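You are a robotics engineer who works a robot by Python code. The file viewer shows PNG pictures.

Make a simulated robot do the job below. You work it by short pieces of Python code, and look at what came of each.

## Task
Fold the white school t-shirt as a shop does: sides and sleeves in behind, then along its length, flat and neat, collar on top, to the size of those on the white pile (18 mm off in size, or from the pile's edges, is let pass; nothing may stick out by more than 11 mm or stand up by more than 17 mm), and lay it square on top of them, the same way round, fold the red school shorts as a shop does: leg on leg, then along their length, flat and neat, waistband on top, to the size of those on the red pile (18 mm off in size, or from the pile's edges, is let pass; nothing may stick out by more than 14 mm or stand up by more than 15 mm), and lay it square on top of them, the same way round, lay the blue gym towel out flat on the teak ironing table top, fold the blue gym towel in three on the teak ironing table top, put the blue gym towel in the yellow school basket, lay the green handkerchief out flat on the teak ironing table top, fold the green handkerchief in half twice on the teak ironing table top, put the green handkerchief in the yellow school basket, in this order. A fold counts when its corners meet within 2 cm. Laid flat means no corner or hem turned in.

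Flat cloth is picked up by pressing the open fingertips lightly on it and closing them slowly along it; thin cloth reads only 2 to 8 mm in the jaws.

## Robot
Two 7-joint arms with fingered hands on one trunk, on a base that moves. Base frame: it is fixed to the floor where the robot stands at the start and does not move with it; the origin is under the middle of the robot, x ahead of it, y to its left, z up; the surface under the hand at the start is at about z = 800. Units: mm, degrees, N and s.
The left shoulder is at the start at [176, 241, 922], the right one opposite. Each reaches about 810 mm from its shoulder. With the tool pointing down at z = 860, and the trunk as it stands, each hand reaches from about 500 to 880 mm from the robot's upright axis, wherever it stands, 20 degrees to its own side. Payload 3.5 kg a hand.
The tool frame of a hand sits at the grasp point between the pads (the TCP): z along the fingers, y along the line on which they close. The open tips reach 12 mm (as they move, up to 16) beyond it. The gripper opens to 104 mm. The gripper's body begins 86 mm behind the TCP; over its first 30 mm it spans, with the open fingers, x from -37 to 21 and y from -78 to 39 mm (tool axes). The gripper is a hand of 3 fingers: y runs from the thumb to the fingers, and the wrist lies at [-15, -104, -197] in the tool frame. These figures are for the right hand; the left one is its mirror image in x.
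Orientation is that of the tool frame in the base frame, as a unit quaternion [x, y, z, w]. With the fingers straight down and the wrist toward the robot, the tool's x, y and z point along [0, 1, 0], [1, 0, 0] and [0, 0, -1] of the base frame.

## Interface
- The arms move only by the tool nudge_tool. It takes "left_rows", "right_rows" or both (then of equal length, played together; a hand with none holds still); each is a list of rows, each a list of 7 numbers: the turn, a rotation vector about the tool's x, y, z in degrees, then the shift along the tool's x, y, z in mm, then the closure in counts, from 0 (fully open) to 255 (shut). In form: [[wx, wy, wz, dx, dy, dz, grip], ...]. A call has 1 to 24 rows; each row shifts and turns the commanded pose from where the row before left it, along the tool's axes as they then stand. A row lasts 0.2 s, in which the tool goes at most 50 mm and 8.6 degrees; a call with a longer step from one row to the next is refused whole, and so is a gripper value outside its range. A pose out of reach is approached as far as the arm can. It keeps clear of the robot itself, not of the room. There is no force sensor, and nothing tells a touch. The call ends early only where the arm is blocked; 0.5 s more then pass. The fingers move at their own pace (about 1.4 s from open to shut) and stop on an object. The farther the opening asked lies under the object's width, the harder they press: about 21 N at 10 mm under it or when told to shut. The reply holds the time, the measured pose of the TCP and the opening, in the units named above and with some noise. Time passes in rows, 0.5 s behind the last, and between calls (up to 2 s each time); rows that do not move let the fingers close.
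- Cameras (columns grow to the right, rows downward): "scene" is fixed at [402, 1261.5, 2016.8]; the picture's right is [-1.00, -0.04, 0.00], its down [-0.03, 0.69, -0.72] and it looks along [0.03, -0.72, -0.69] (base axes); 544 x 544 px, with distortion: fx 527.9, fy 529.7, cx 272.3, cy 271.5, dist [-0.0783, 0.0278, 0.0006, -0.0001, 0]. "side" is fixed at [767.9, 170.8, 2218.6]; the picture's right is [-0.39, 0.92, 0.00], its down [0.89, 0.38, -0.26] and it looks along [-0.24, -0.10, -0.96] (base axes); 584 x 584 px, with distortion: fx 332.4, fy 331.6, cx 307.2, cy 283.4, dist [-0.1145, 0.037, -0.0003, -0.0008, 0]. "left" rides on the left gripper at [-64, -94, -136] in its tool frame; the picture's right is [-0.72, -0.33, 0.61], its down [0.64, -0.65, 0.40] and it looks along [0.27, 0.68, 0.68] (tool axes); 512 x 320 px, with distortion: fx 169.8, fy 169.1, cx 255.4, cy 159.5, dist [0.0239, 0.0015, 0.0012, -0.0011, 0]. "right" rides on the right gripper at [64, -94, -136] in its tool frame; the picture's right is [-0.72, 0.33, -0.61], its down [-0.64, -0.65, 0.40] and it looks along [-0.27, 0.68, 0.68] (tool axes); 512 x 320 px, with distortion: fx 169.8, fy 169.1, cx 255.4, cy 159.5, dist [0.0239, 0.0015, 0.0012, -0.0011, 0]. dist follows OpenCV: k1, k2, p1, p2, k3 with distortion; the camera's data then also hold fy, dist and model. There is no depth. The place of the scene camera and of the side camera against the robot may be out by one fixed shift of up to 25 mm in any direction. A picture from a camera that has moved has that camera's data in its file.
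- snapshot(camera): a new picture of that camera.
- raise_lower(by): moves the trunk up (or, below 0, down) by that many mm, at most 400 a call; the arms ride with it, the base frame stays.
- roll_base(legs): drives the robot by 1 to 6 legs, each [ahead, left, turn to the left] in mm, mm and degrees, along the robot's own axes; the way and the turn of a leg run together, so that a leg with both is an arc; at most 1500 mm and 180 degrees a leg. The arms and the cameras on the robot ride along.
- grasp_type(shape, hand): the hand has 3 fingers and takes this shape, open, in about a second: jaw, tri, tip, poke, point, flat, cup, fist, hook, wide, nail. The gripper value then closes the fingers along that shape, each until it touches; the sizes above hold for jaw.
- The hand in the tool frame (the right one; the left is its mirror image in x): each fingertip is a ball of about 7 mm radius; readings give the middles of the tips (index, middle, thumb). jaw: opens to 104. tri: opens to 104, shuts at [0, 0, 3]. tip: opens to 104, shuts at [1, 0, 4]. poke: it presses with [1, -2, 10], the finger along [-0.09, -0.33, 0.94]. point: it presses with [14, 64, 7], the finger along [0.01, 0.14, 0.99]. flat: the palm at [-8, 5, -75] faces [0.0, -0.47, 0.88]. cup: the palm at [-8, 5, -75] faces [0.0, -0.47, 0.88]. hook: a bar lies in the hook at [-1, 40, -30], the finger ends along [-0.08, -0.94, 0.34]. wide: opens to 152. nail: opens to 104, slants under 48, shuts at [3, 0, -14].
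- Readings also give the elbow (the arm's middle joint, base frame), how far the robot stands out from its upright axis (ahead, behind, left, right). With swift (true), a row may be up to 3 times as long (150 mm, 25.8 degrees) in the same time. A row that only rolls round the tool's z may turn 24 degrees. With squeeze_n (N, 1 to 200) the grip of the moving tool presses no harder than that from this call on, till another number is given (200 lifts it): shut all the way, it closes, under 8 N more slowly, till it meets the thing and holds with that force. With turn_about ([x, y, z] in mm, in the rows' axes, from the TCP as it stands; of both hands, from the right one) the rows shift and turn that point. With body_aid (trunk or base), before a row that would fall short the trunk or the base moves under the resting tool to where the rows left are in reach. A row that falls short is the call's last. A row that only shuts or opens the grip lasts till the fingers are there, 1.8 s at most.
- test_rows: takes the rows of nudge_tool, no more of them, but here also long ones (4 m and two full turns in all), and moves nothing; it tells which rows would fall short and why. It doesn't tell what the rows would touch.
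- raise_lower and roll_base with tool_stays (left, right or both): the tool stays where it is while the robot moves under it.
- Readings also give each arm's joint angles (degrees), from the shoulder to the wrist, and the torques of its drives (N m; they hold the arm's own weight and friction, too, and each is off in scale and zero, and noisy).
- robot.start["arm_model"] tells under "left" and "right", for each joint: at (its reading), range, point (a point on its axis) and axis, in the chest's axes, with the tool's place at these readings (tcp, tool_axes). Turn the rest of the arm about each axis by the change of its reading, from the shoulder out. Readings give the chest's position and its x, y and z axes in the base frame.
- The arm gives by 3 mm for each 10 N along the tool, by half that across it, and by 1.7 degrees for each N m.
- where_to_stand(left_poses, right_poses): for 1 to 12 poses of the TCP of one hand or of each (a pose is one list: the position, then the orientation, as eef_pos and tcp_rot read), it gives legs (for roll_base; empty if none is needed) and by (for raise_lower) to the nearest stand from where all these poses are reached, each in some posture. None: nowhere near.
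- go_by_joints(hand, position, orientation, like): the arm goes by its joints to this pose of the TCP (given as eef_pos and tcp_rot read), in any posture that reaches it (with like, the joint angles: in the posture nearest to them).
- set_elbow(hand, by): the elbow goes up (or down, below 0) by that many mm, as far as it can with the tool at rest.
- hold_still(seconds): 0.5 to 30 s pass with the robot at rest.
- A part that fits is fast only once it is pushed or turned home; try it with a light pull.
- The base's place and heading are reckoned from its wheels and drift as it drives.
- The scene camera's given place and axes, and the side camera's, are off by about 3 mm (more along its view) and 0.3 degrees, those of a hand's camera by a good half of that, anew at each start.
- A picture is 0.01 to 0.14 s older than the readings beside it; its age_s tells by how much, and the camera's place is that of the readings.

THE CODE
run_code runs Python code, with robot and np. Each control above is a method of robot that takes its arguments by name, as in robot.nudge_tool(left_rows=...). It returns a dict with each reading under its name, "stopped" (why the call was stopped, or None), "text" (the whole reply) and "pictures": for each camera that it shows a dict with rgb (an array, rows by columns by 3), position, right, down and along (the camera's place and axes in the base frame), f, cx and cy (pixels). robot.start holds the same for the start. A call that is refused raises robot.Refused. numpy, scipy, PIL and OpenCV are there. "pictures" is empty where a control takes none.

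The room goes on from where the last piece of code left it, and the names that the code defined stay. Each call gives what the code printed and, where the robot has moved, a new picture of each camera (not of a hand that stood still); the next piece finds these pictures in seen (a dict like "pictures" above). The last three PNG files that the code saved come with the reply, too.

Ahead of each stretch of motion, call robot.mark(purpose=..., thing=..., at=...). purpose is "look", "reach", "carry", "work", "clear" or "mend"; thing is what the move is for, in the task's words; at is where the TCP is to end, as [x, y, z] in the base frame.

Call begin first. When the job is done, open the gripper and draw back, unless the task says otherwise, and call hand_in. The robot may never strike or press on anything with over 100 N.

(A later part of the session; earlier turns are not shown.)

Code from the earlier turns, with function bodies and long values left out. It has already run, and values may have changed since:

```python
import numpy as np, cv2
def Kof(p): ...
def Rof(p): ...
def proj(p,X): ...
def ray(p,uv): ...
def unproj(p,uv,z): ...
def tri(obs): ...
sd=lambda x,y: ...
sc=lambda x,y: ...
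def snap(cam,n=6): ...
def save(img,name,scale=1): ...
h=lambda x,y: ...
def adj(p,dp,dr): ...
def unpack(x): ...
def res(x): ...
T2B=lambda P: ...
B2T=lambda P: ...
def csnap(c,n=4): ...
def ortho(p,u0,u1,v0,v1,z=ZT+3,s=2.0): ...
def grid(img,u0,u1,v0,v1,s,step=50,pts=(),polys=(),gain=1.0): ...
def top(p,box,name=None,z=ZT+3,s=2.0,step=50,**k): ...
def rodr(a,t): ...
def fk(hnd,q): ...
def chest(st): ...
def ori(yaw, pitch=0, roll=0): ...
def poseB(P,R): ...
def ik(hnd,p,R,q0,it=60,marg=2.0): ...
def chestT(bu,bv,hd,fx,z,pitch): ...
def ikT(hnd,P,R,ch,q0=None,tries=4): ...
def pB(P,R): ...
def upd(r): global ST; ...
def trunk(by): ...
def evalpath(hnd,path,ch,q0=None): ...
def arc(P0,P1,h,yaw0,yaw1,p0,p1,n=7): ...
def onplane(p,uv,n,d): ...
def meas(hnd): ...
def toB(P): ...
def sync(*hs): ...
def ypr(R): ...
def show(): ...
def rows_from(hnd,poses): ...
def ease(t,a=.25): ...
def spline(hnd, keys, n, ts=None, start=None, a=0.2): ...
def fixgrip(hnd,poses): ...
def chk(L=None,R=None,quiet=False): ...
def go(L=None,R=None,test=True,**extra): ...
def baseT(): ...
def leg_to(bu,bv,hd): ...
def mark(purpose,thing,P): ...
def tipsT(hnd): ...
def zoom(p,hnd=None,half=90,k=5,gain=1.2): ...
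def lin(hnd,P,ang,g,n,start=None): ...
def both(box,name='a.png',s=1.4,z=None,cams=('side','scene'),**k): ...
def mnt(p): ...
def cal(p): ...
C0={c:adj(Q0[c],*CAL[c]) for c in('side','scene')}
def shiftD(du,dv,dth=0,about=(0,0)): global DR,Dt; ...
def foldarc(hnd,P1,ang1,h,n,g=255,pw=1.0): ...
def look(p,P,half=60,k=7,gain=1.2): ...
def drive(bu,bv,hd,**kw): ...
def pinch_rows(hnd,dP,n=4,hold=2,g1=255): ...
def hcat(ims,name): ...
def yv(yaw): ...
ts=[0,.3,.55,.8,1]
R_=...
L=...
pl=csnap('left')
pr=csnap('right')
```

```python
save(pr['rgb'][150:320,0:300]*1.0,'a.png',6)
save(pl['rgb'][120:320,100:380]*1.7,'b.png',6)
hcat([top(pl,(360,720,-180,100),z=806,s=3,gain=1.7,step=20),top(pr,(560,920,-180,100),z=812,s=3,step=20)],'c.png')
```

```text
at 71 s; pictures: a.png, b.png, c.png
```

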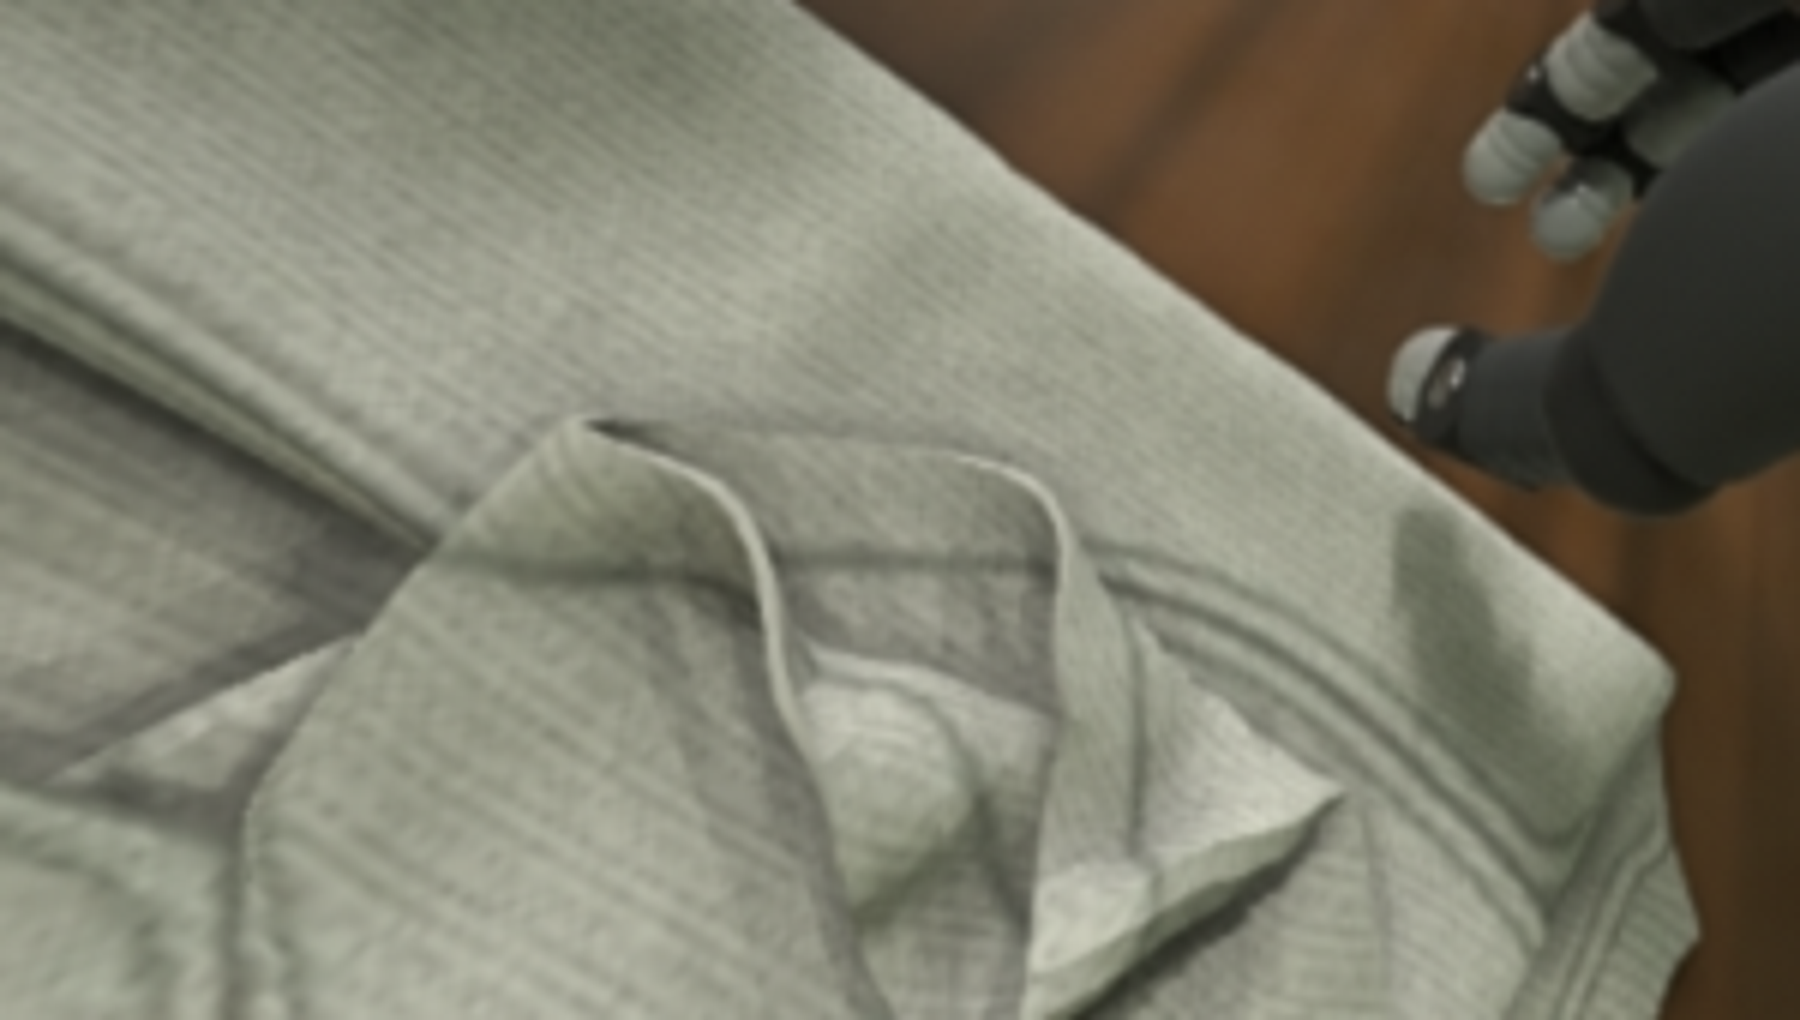

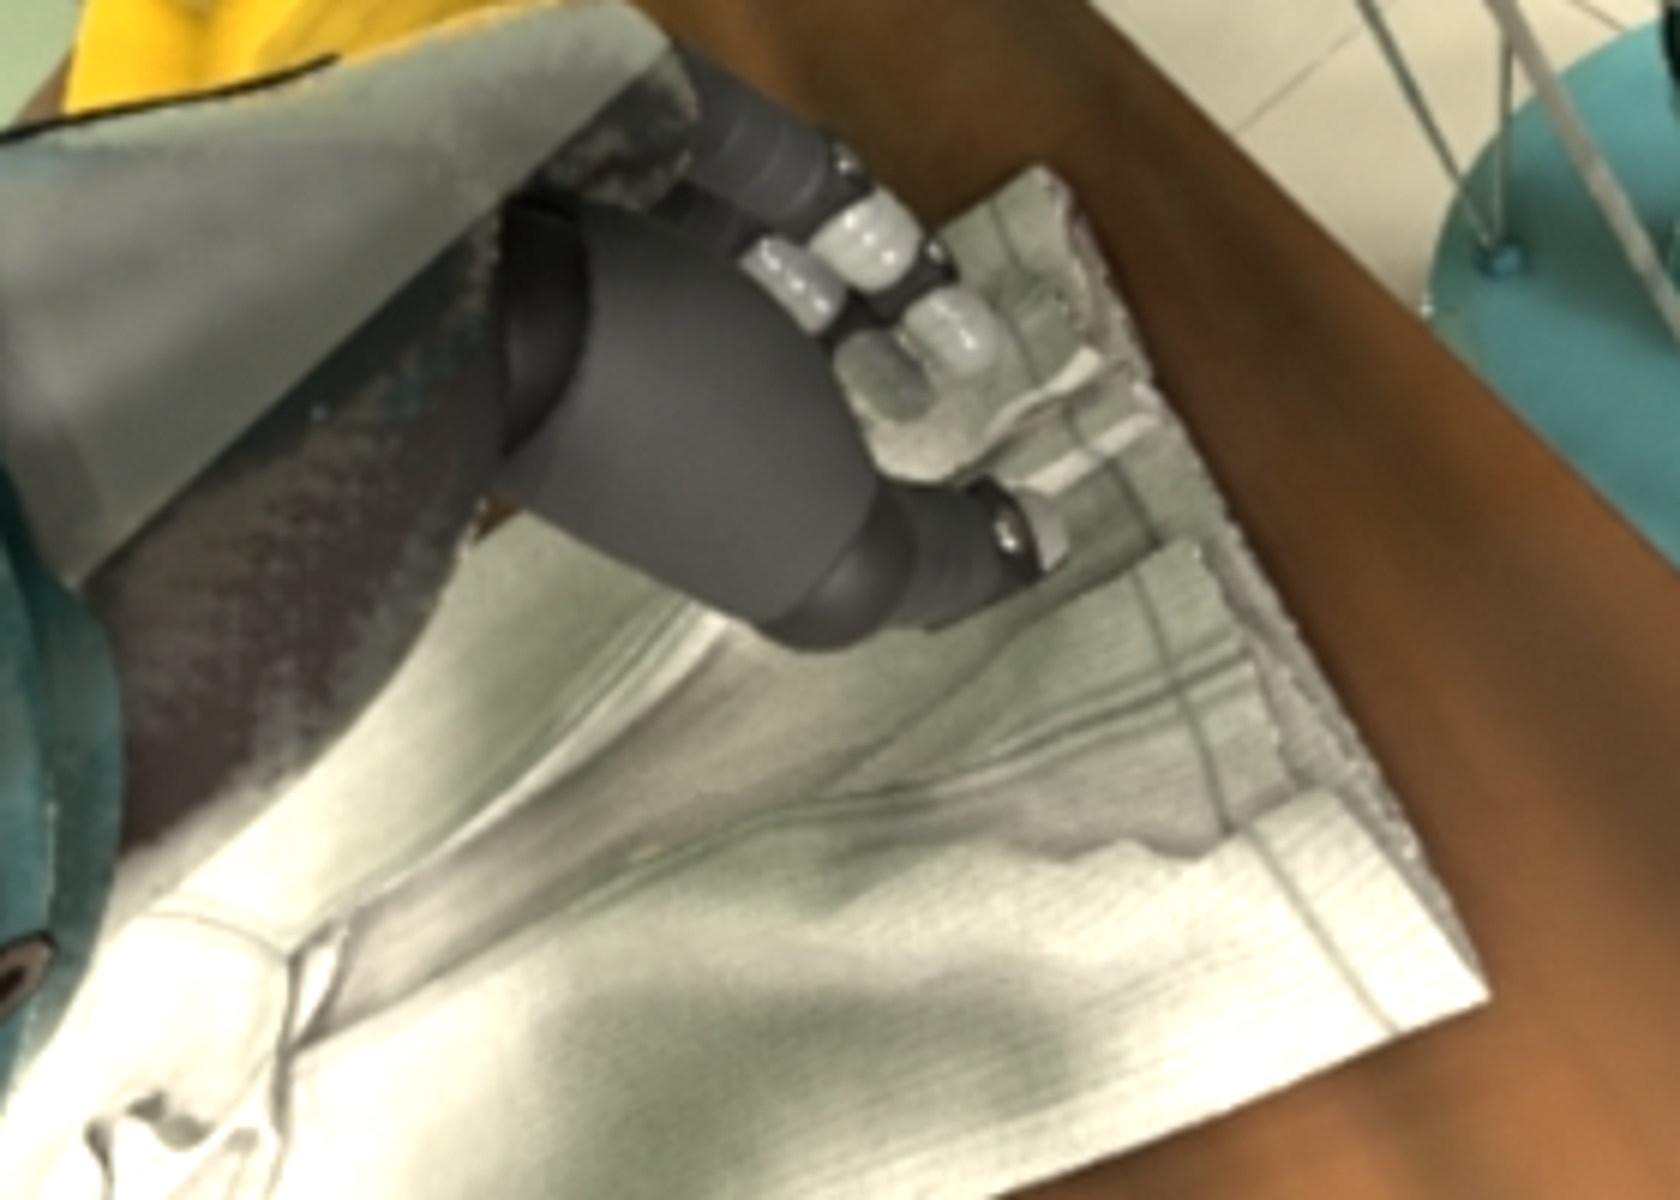

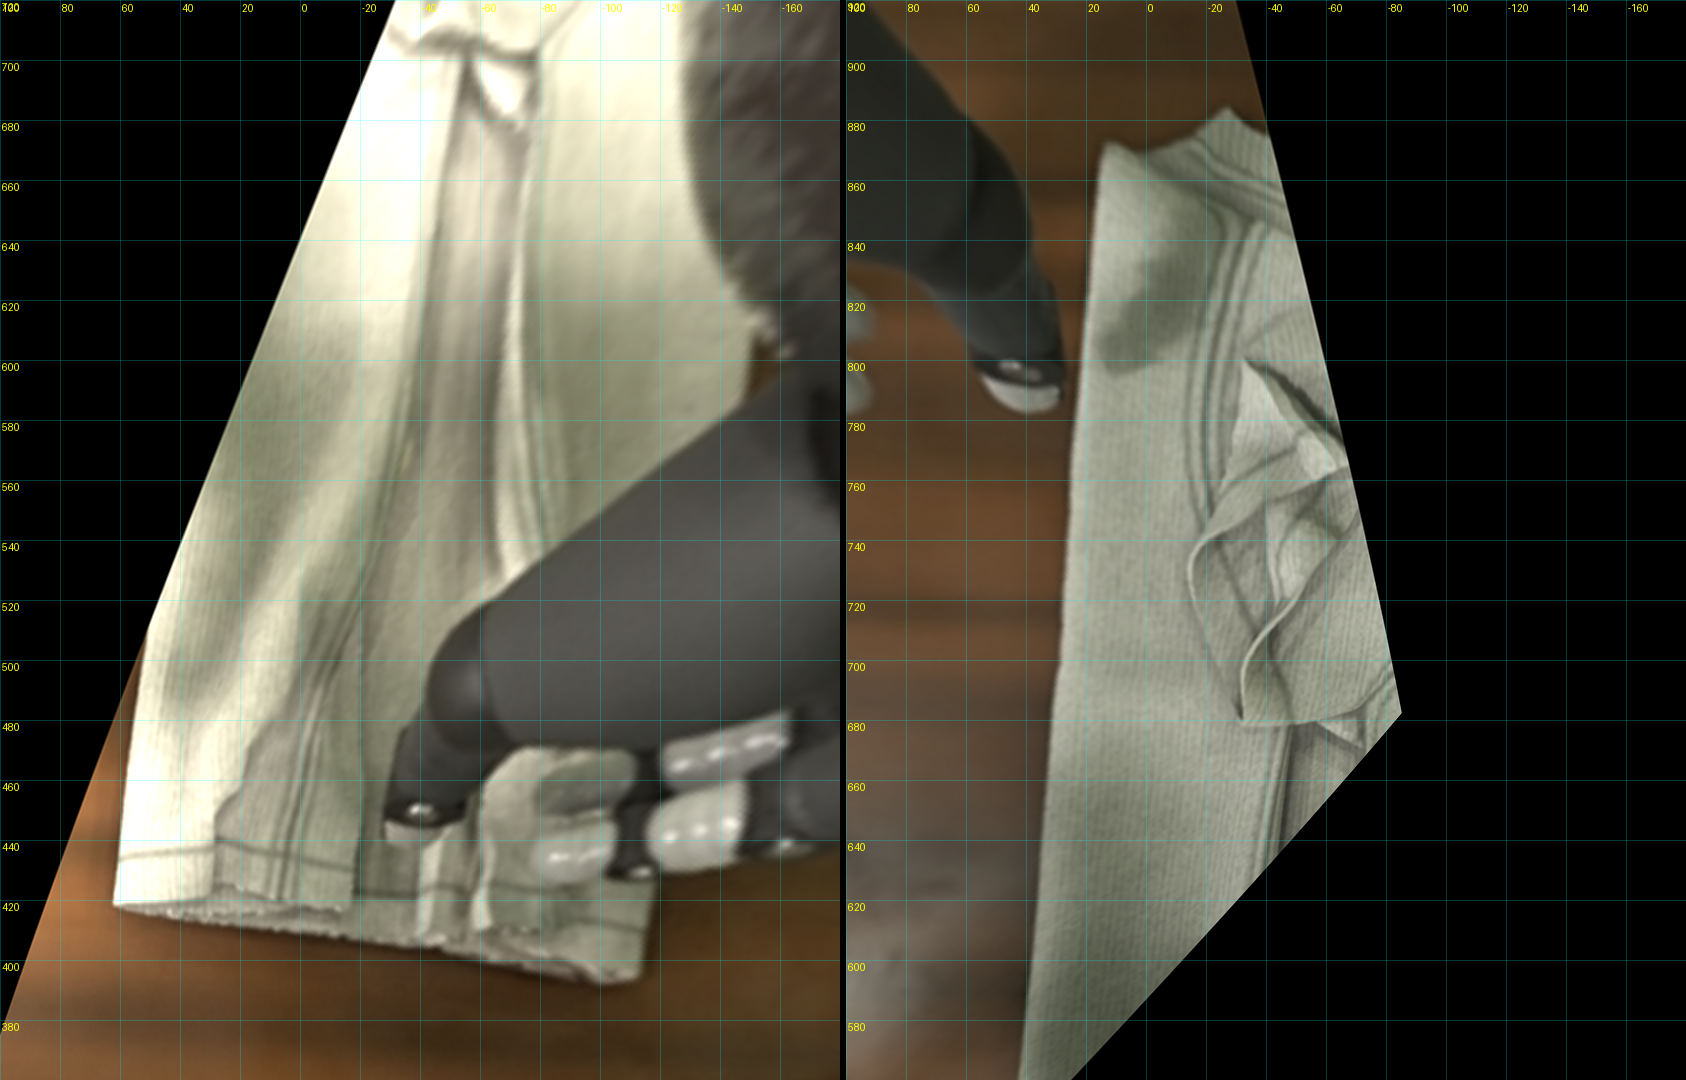

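```python
sync()
mark('mend','white school t-shirt',[420,-105,850])
L=spline('left',[([422,-78,840],(-97,-5,-3),215),([421,-84,814],(-97,-5,-3),215)],6)
L+=spline('left',[([417,-117,814],(-95,-5,-3),215)],6,start=([421,-84,814],(-97,-5,-3),215))
L+=spline('left',[([418,-106,815],(-95,-5,-3),160),([420,-104,850],(-95,-3,-3),160)],9,ts=[0,.55,1],a=0,start=([417,-117,814],(-95,-5,-3),215))
R_=spline('right',[([755,-95,868],(87,0,0),255)],9)
go(L,R_); show()
pl=csnap('left');pr=csnap('right'); hcat([zoom(pl,half=150,k=3,gain=1.5),zoom(pr,half=150,k=3,gain=1)],'b.png')
hcat([top(pl,(360,720,-180,100),z=806,s=3,gain=1.5,step=20),top(pr,(560,920,-180,100),z=812,s=3,step=20)],'c.png')
ps=both((350,950,-300,150),s=1.8,pts=[meas('left')[0][:2],meas('right')[0][:2]],z=805)
```

```text
left P [ 418.4 -104.1  849. ] ypr [-95.2  -3.2  -3. ] w 39.8 meas-cmd [-1.6 -0.1 -1. ] tips [[-6.6, 25.7, 3.3], [11.0, 26.2, 4.4], [-0.6, -27.3, 2.5]] tipz [837.6 835.6 841.1]
     q [79.7, 7.3, -86.3, 112.6, 78.1, -65.7, -8.2] tau [8.98, -1.07, 6.44, 1.86, 0.2, 0.62, 0.03]
right P [754.3 -94.4 866.9] ypr [87.   0.1 -0.2] w 0.0 meas-cmd [-0.7  0.6 -1.1] tips [[4.6, 2.5, 4.1], [-11.9, 1.9, 2.2], [-1.5, -3.0, 1.6]] tipz [855.8 857.8 858.3]
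     q [84.3, 39.2, -73.1, 73.0, 100.9, -63.8, -45.1] tau [19.35, 0.41, 3.82, 1.87, 0.25, 0.43, 0.15]
at 75 s; pictures: scene, right, left, side, b.png, c.png, a.png
```

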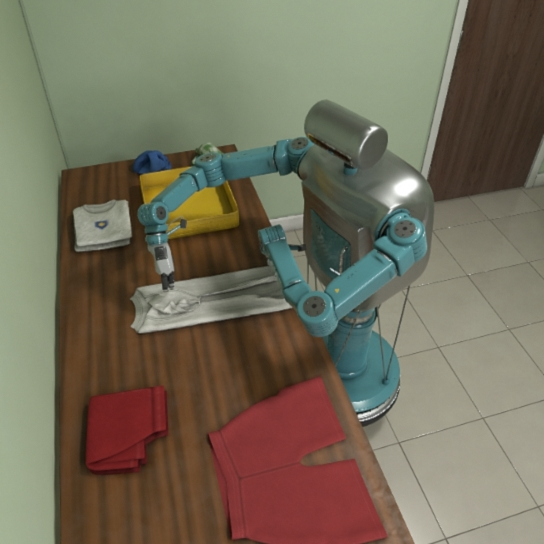

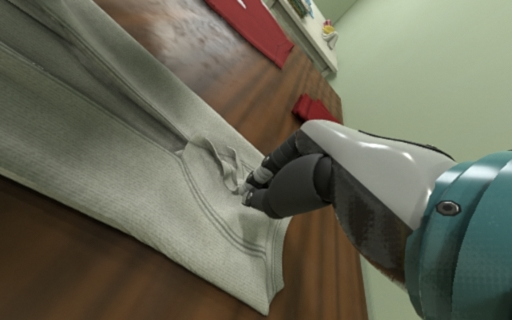

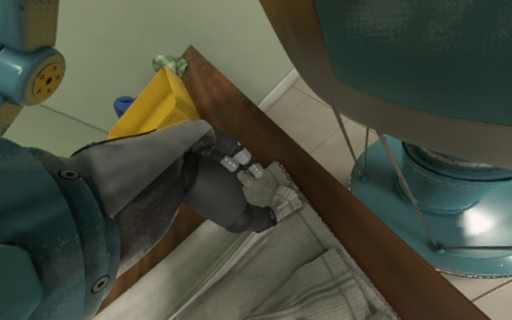

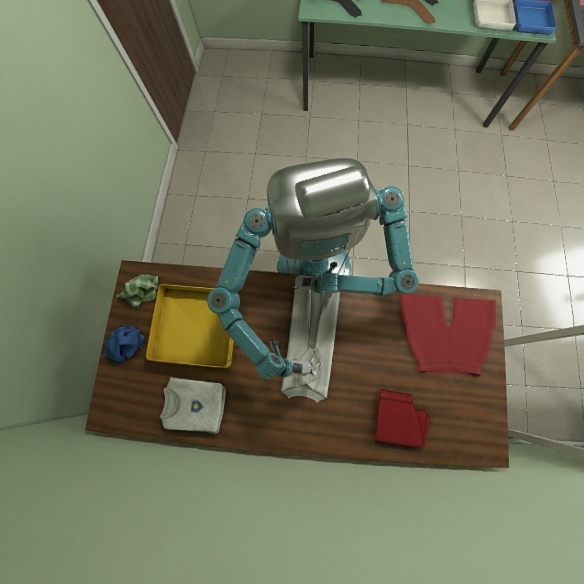

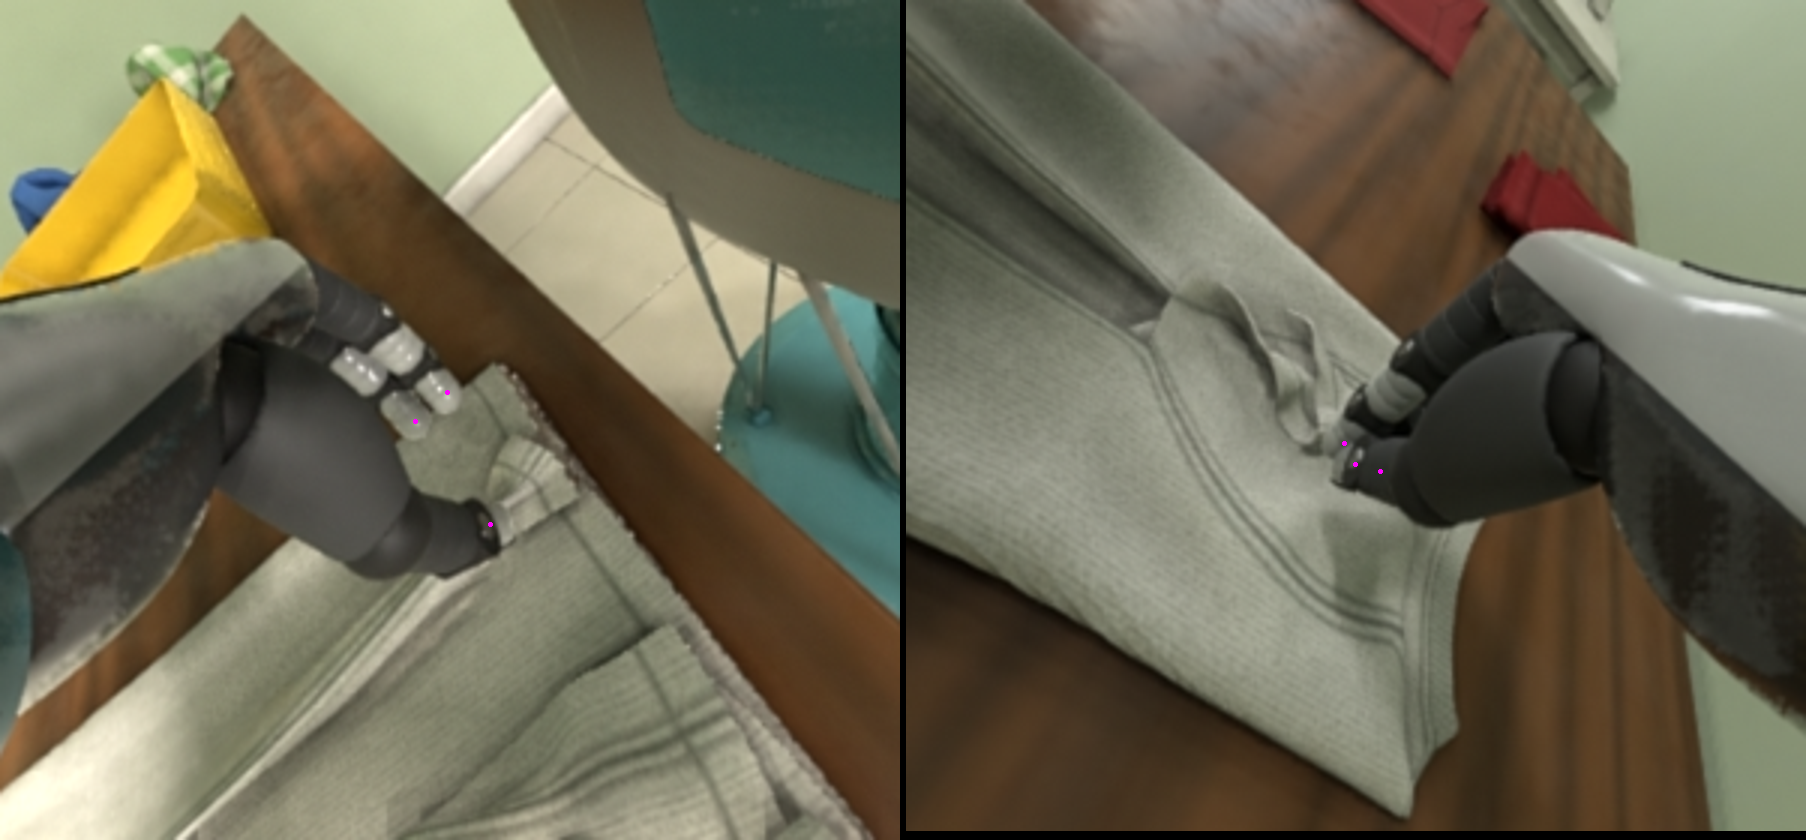

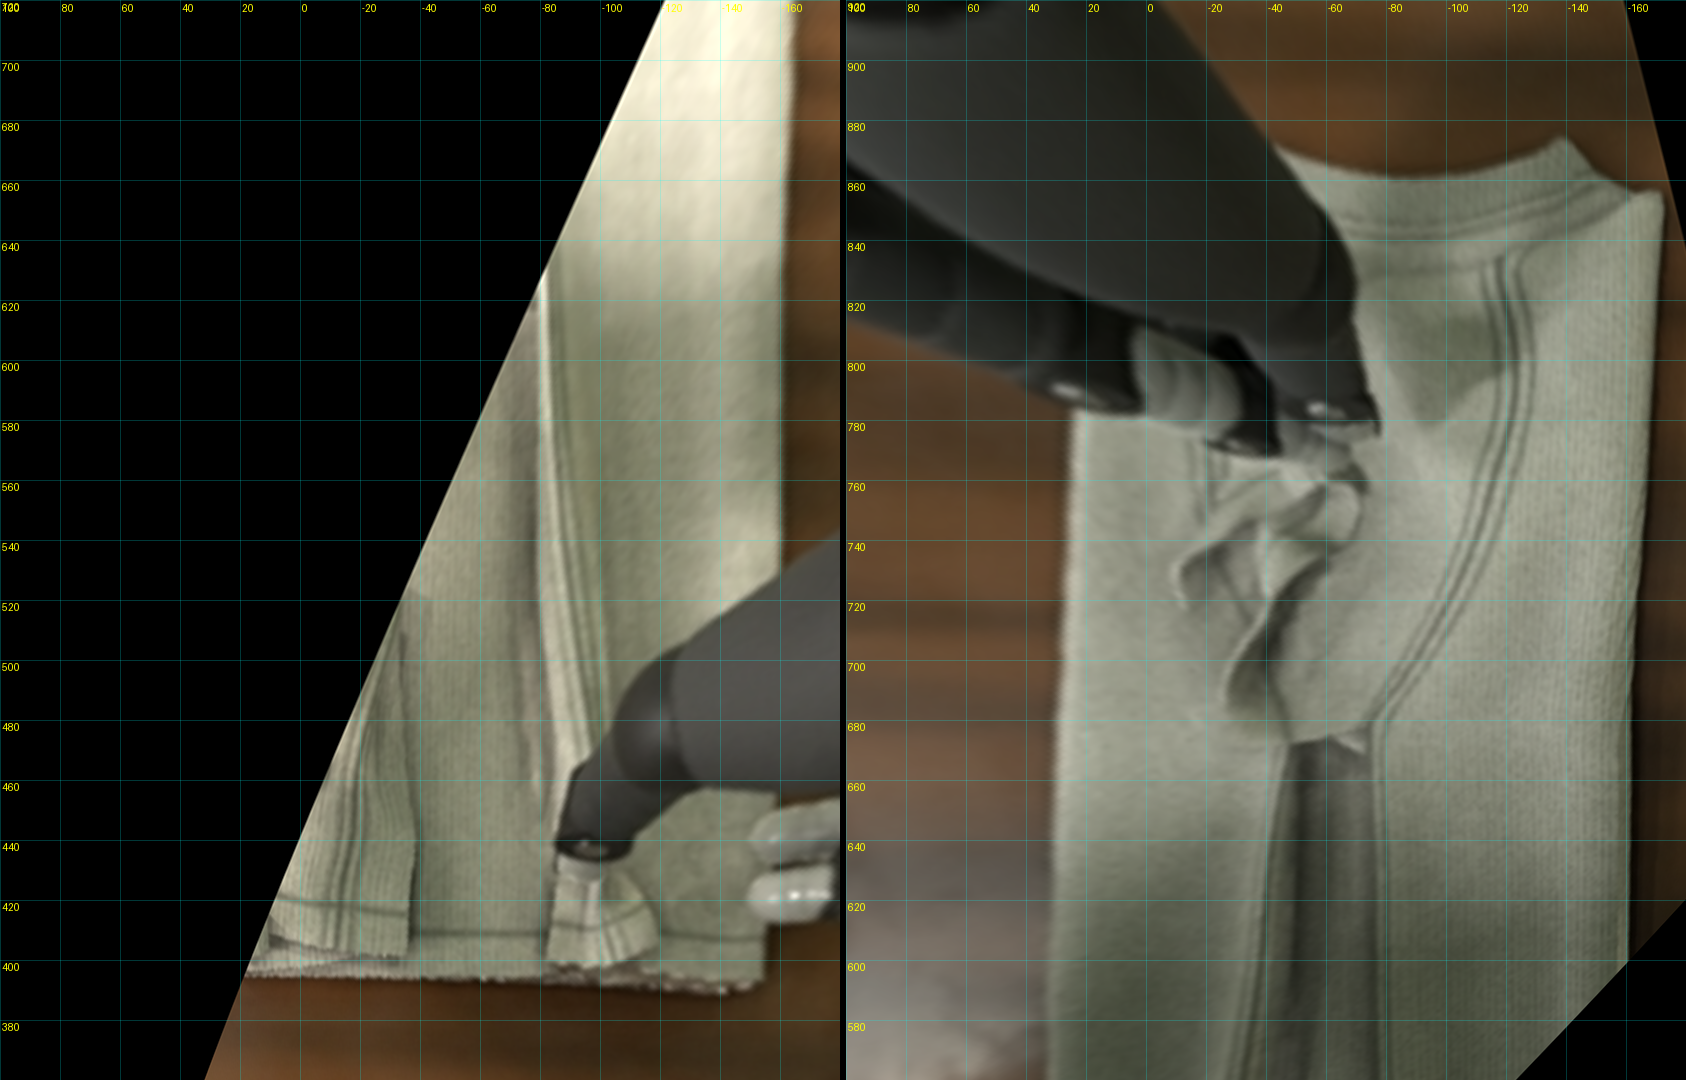

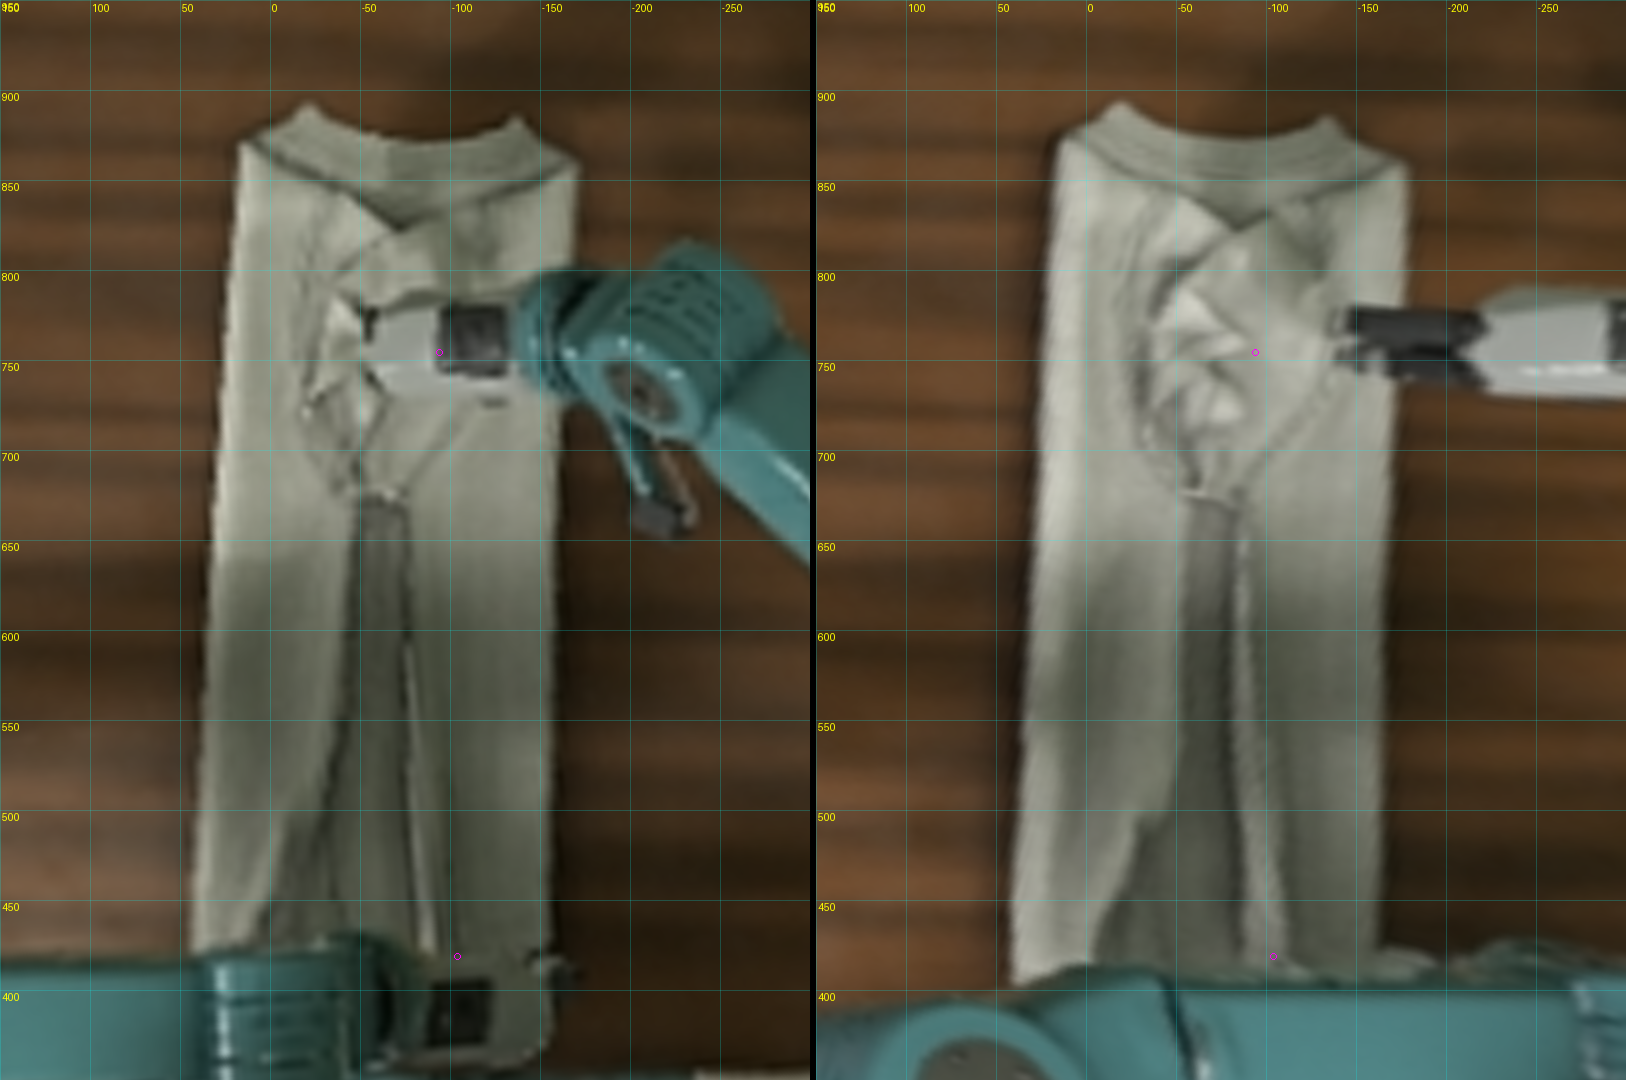

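```python
sync()
R_=spline('right',[([754,-72,850],(87,0,0),255),([754,-66,826],(87,0,0),255)],5)
R_+=spline('right',[([756,-35,824],(87,0,0),255),([759,-2,823],(87,0,0),255),([762,10,865],(87,0,0),255)],11,ts=[0,.36,.72,1],start=([754,-66,826],(87,0,0),255))
go(None,R_); show()
pr=csnap('right'); save(pr['rgb'][150:320,0:300]*1.0,'b.png',5)
ps=both((350,950,-300,150),s=1.8,pts=[meas('left')[0][:2],meas('right')[0][:2]],z=805)
```

```text
left P [ 418.3 -104.1  848.5] ypr [-95.3  -3.3  -3.3] w 39.5 meas-cmd [-0.1  0.  -0.5] tips [[-6.6, 25.7, 3.3], [11.0, 26.2, 4.4], [-0.8, -26.4, 3.1]] tipz [837.1 835.  840. ]
     q [79.6, 7.3, -86.4, 112.6, 78.1, -65.7, -8.2] tau [9.37, -1.06, 6.18, 1.86, 0.16, 0.5, 0.05]
right P [761.6  10.  866.1] ypr [87.   0.1 -0.2] w 0.0 meas-cmd [-0.4 -0.   1.1] tips [[7.3, 1.9, 3.7], [-11.7, 1.1, 3.3], [-1.5, -3.0, 1.6]] tipz [855.4 855.9 857.5]
     q [87.2, 21.4, -74.6, 57.8, 97.5, -62.3, -42.5] tau [22.15, -0.05, 3.38, 2.1, 0.26, 0.45, 0.11]
at 79 s; pictures: scene, right, side, b.png, a.png
```

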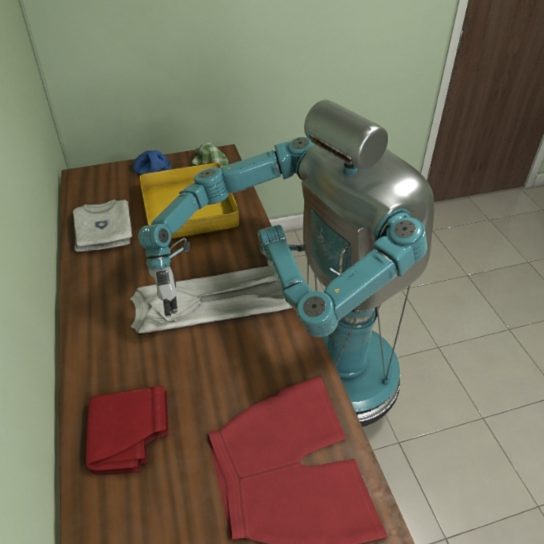

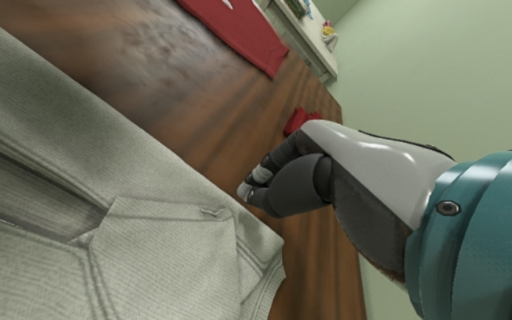

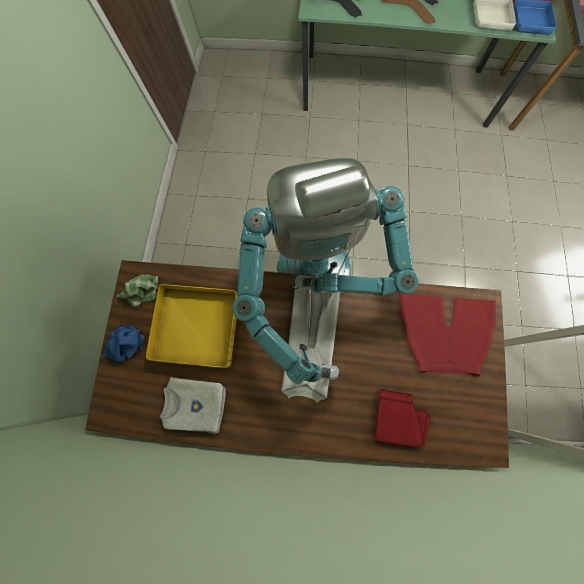

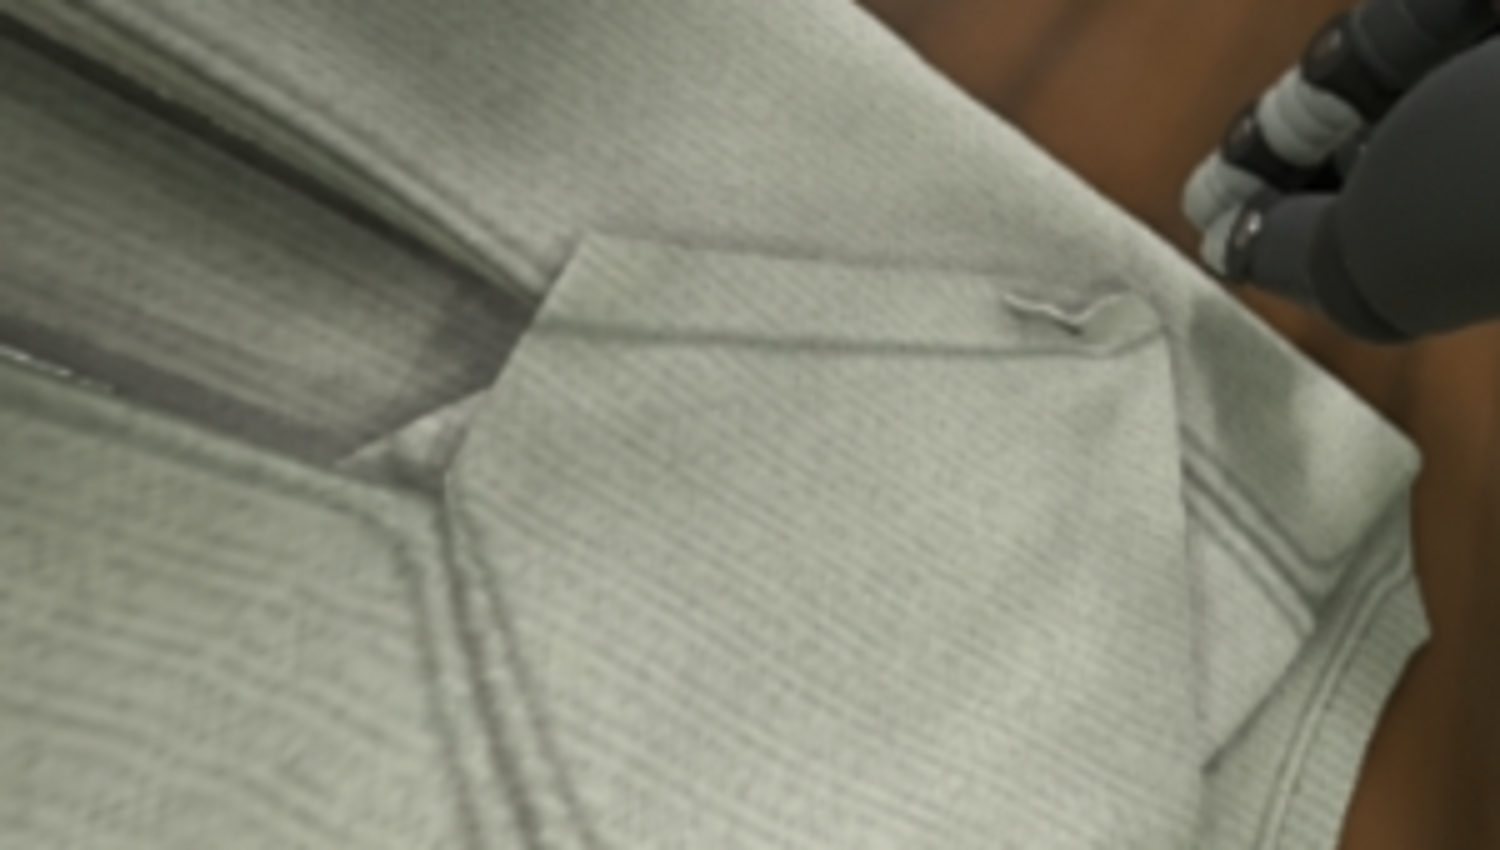

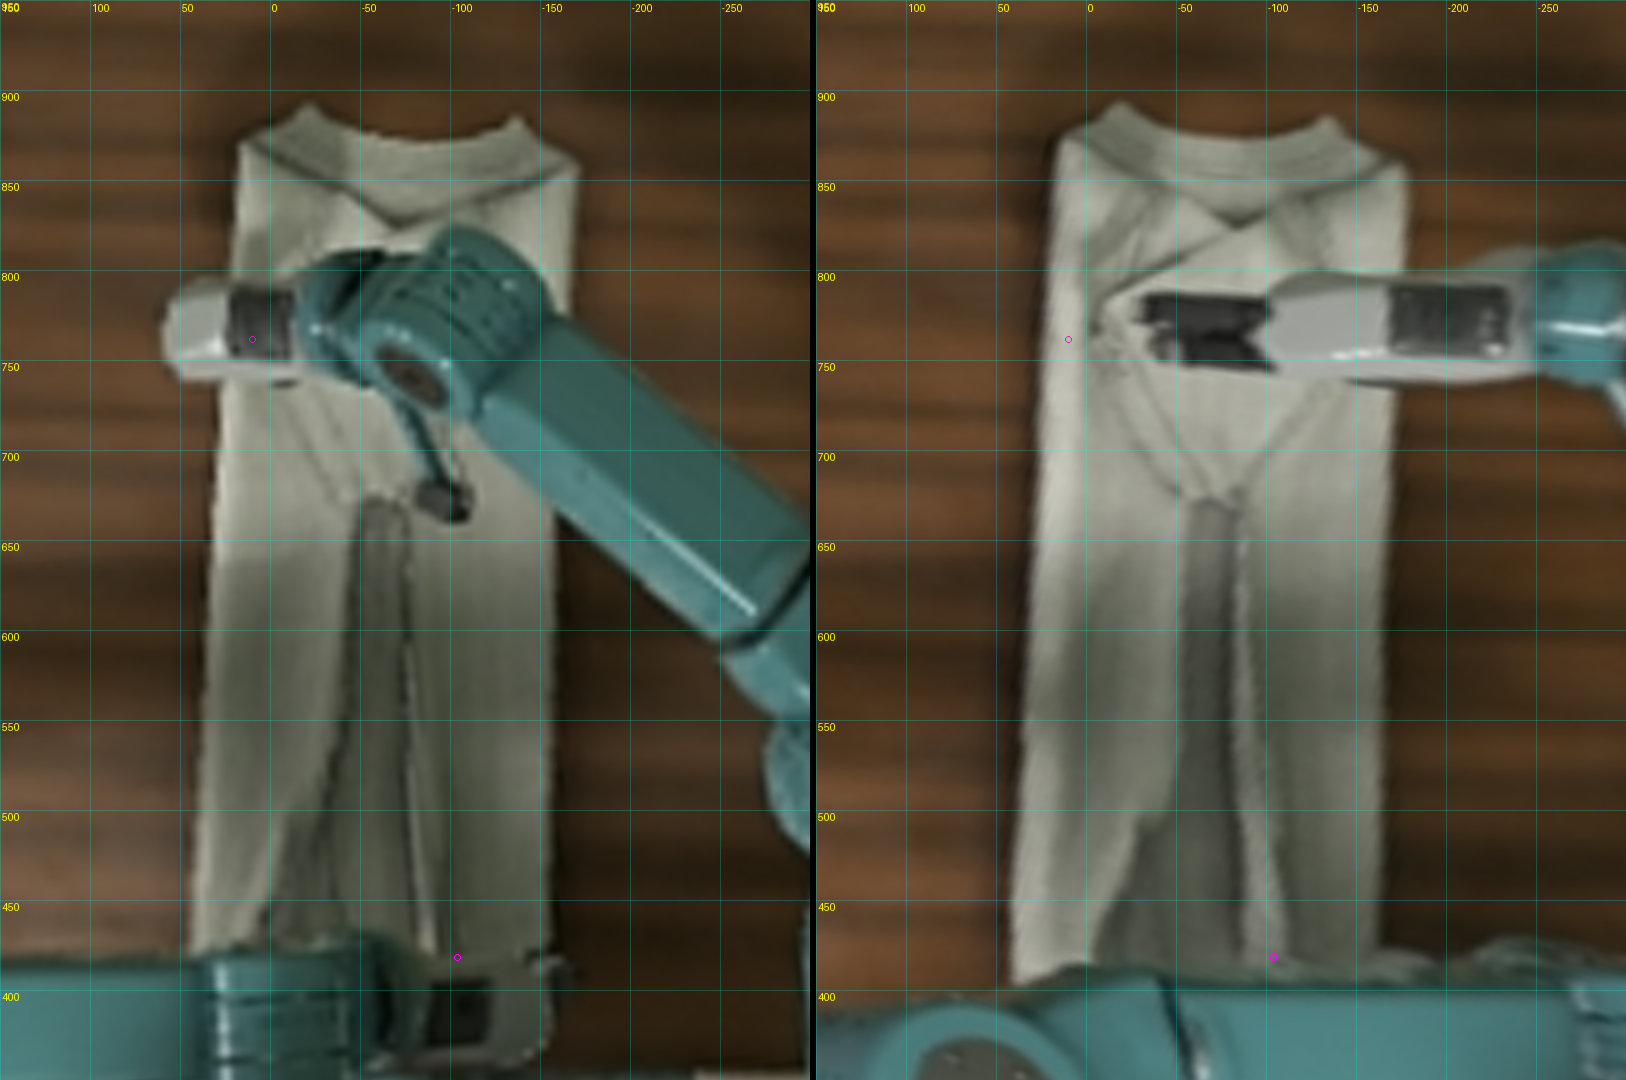

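```python
p=C0['scene']; ps_=C0['side']
# wall lines from the floor edges in the side picture
print('right wall foot',B2T(unproj(ps_,[(150,258),(176,150),(200,45)],0)).round())
print('far wall / corner', B2T(tri([(ps_,(84,433)),(p,(68,168))])[0]).round())
def ev(b,by,items):
    ch=chestT(*b,*trunk(by)); s_=''
    for hn,P,a in items:
        q,e=ikT(hn,P,ori(*a),ch,q0=[85,40,-75,60,100,-60,-30],tries=2); W=fk(hn,q)[2][5]
        s_+=f" | {hn[0]} e{e:.0f} elb{q[3]:.0f} j2 {q[1]:.0f} j6 {q[5]:.0f}"
    print(b,by,s_)
for b in [(125,-70,-3),(140,-70,-3)]:
    ev(b,200,[('left',[853,3,811],(-12,0,-4)),('right',[842,-158,811],(6,0,4)),('left',[800,5,900],(-12,5,-4)),('right',[790,-155,900],(6,5,4))])
print('pile end / hanging')
for by in (200,120):
  for b in [(150,-560,10),(150,-620,10),(150,-680,10),(140,-620,16),(140,-680,16)]:
    b=(b[0]-(200-by)*.3,)+b[1:]
    ev(b,by,[('left',[883,-615,852],(0,25,0)),('right',[1010,-615,852],(45,40,0)),('left',[883,-420,1085],(0,25,-15)),('right',[1010,-420,1085],(55,30,-35))])
```

```text
right wall foot [[   77. -1269.     0.]
 [ -854. -1265.     0.]
 [-2043. -1299.     0.]]
far wall / corner [1092. -964.  814.]
(125, -70, -3) 200  | l e0 elb48 j2 14 j6 -46 | r e0 elb41 j2 5 j6 -46 | l e0 elb83 j2 29 j6 -58 | r e0 elb78 j2 20 j6 -61
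(140, -70, -3) 200  | l e0 elb56 j2 18 j6 -47 | r e0 elb51 j2 9 j6 -48 | l e0 elb88 j2 31 j6 -60 | r e0 elb83 j2 22 j6 -63
pile end / hanging
(150.0, -560, 10) 200  | l e27 elb33 j2 -21 j6 -42 | r e42 elb4 j2 8 j6 38 | l e0 elb66 j2 14 j6 -51 | r e48 elb5 j2 -11 j6 -26
(150.0, -620, 10) 200  | l e0 elb30 j2 -19 j6 -42 | r e47 elb6 j2 2 j6 32 | l e0 elb67 j2 22 j6 -47 | r e68 elb7 j2 -15 j6 -19
(150.0, -680, 10) 200  | l e0 elb48 j2 -5 j6 -46 | r e59 elb6 j2 -5 j6 -26 | l e0 elb66 j2 28 j6 -44 | r e97 elb7 j2 -19 j6 -14
(140.0, -620, 16) 200  | l e33 elb32 j2 -21 j6 -36 | r e34 elb5 j2 9 j6 35 | l e0 elb49 j2 7 j6 -42 | r e54 elb6 j2 -9 j6 -22
(140.0, -680, 16) 200  | l e8 elb24 j2 -21 j6 -32 | r e46 elb4 j2 2 j6 -29 | l e0 elb48 j2 12 j6 -40 | r e84 elb21 j2 -5 j6 -15
(126.0, -560, 10) 120  | l e14 elb39 j2 -21 j6 -51 | r e8 elb11 j2 13 j6 -39 | l e0 elb61 j2 12 j6 -57 | r e47 elb6 j2 -11 j6 -32
(126.0, -620, 10) 120  | l e0 elb48 j2 -13 j6 -55 | r e11 elb11 j2 7 j6 -33 | l e0 elb63 j2 19 j6 -55 | r e74 elb5 j2 -16 j6 -26
(126.0, -680, 10) 120  | l e0 elb60 j2 -1 j6 -56 | r e22 elb5 j2 -2 j6 -28 | l e0 elb62 j2 25 j6 -53 | r e91 elb9 j2 -18 j6 -19
(116.0, -620, 16) 120  | l e21 elb38 j2 -21 j6 -44 | r e0 elb14 j2 16 j6 -36 | l e0 elb43 j2 3 j6 -49 | r e56 elb4 j2 -9 j6 -29
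(116.0, -680, 16) 120  | l e0 elb37 j2 -17 j6 -45 | r e6 elb11 j2 9 j6 -30 | l e0 elb42 j2 9 j6 -48 | r e81 elb24 j2 -3 j6 -20
at 79 s; pictures: none, as the robot has not moved
```

```python
sync()
mark('reach','white school t-shirt',[853,3,811])
L=spline('left',[([480,-50,890],(-80,0,-3),175),([660,10,900],(-40,0,-4),175)],13)
R_=spline('right',[([765,-80,890],(70,0,0),200),([780,-170,890],(35,0,4),175)],13)
go(L,R_)
r=drive(128,-70,-3,tool_stays='both'); show()
L=spline('left',[([845,3,860],(-14,0,-4),175),([852,3,835],(-12,0,-4),175)],9)
R_=spline('right',[([836,-158,860],(9,0,4),175),([841,-158,835],(6,0,4),175)],9)
go(L,R_); show()
pl=csnap('left');pr=csnap('right'); p=csnap('side')
hcat([top(q,(720,920,-200,40),z=805,s=2.6,pts=np.r_[tipsT('left'),tipsT('right')][:,:2],step=20) for q in(p,pl,pr)],'a.png')
```

```text
base [129.2 -69.1  -3.1] t 85.3
left P [658.9  11.  900.6] ypr [-39.7   0.2  -4. ] w 31.6 meas-cmd [0. 0. 0.] tips [[-5.7, 22.9, 4.2], [10.4, 22.9, 2.8], [-0.1, -24.7, 3.2]] tipz [889.9 890.2 890.3]
     q [82.3, 44.1, -72.1, 111.5, 63.9, -64.6, 31.4] tau [10.81, 1.31, 6.71, 0.85, -0.22, 0.57, 0.05]
right P [ 780.8 -169.5  889.2] ypr [35.2 -0.4  4. ] w 32.5 meas-cmd [0. 0. 0.] tips [[6.8, 22.0, 4.3], [-11.0, 22.7, 4.2], [-0.2, -23.2, 3.0]] tipz [878.2 877.1 879.3]
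     q [91.5, 21.8, -80.4, 66.9, 78.9, -55.0, 7.3] tau [22.29, -0.21, 3.73, 1.94, -0.07, 0.74, 0.21]
left P [851.7   4.5 835. ] ypr [-12.    0.1  -4.1] w 31.6 meas-cmd [-0.3  1.5 -0. ] tips [[-5.7, 22.9, 4.2], [10.4, 22.9, 2.8], [-0.1, -24.7, 3.2]] tipz [824.3 824.5 824.8]
     q [84.0, 15.0, -73.5, 51.9, 54.5, -54.2, 32.1] tau [14.55, -0.16, 4.73, 1.38, -0.25, 0.66, 0.05]
right P [ 840.7 -159.   835.3] ypr [ 6.2 -0.1  3.9] w 32.5 meas-cmd [-0.3 -1.   0.3] tips [[6.8, 22.0, 4.3], [-11.0, 22.7, 4.2], [-0.2, -23.2, 3.0]] tipz [824.4 823.3 825.3]
     q [89.1, 6.7, -84.8, 45.3, 60.2, -50.9, 38.1] tau [23.04, -0.5, 2.44, 1.8, -0.26, 0.76, 0.22]
at 88 s; pictures: scene, right, left, side, a.png
```

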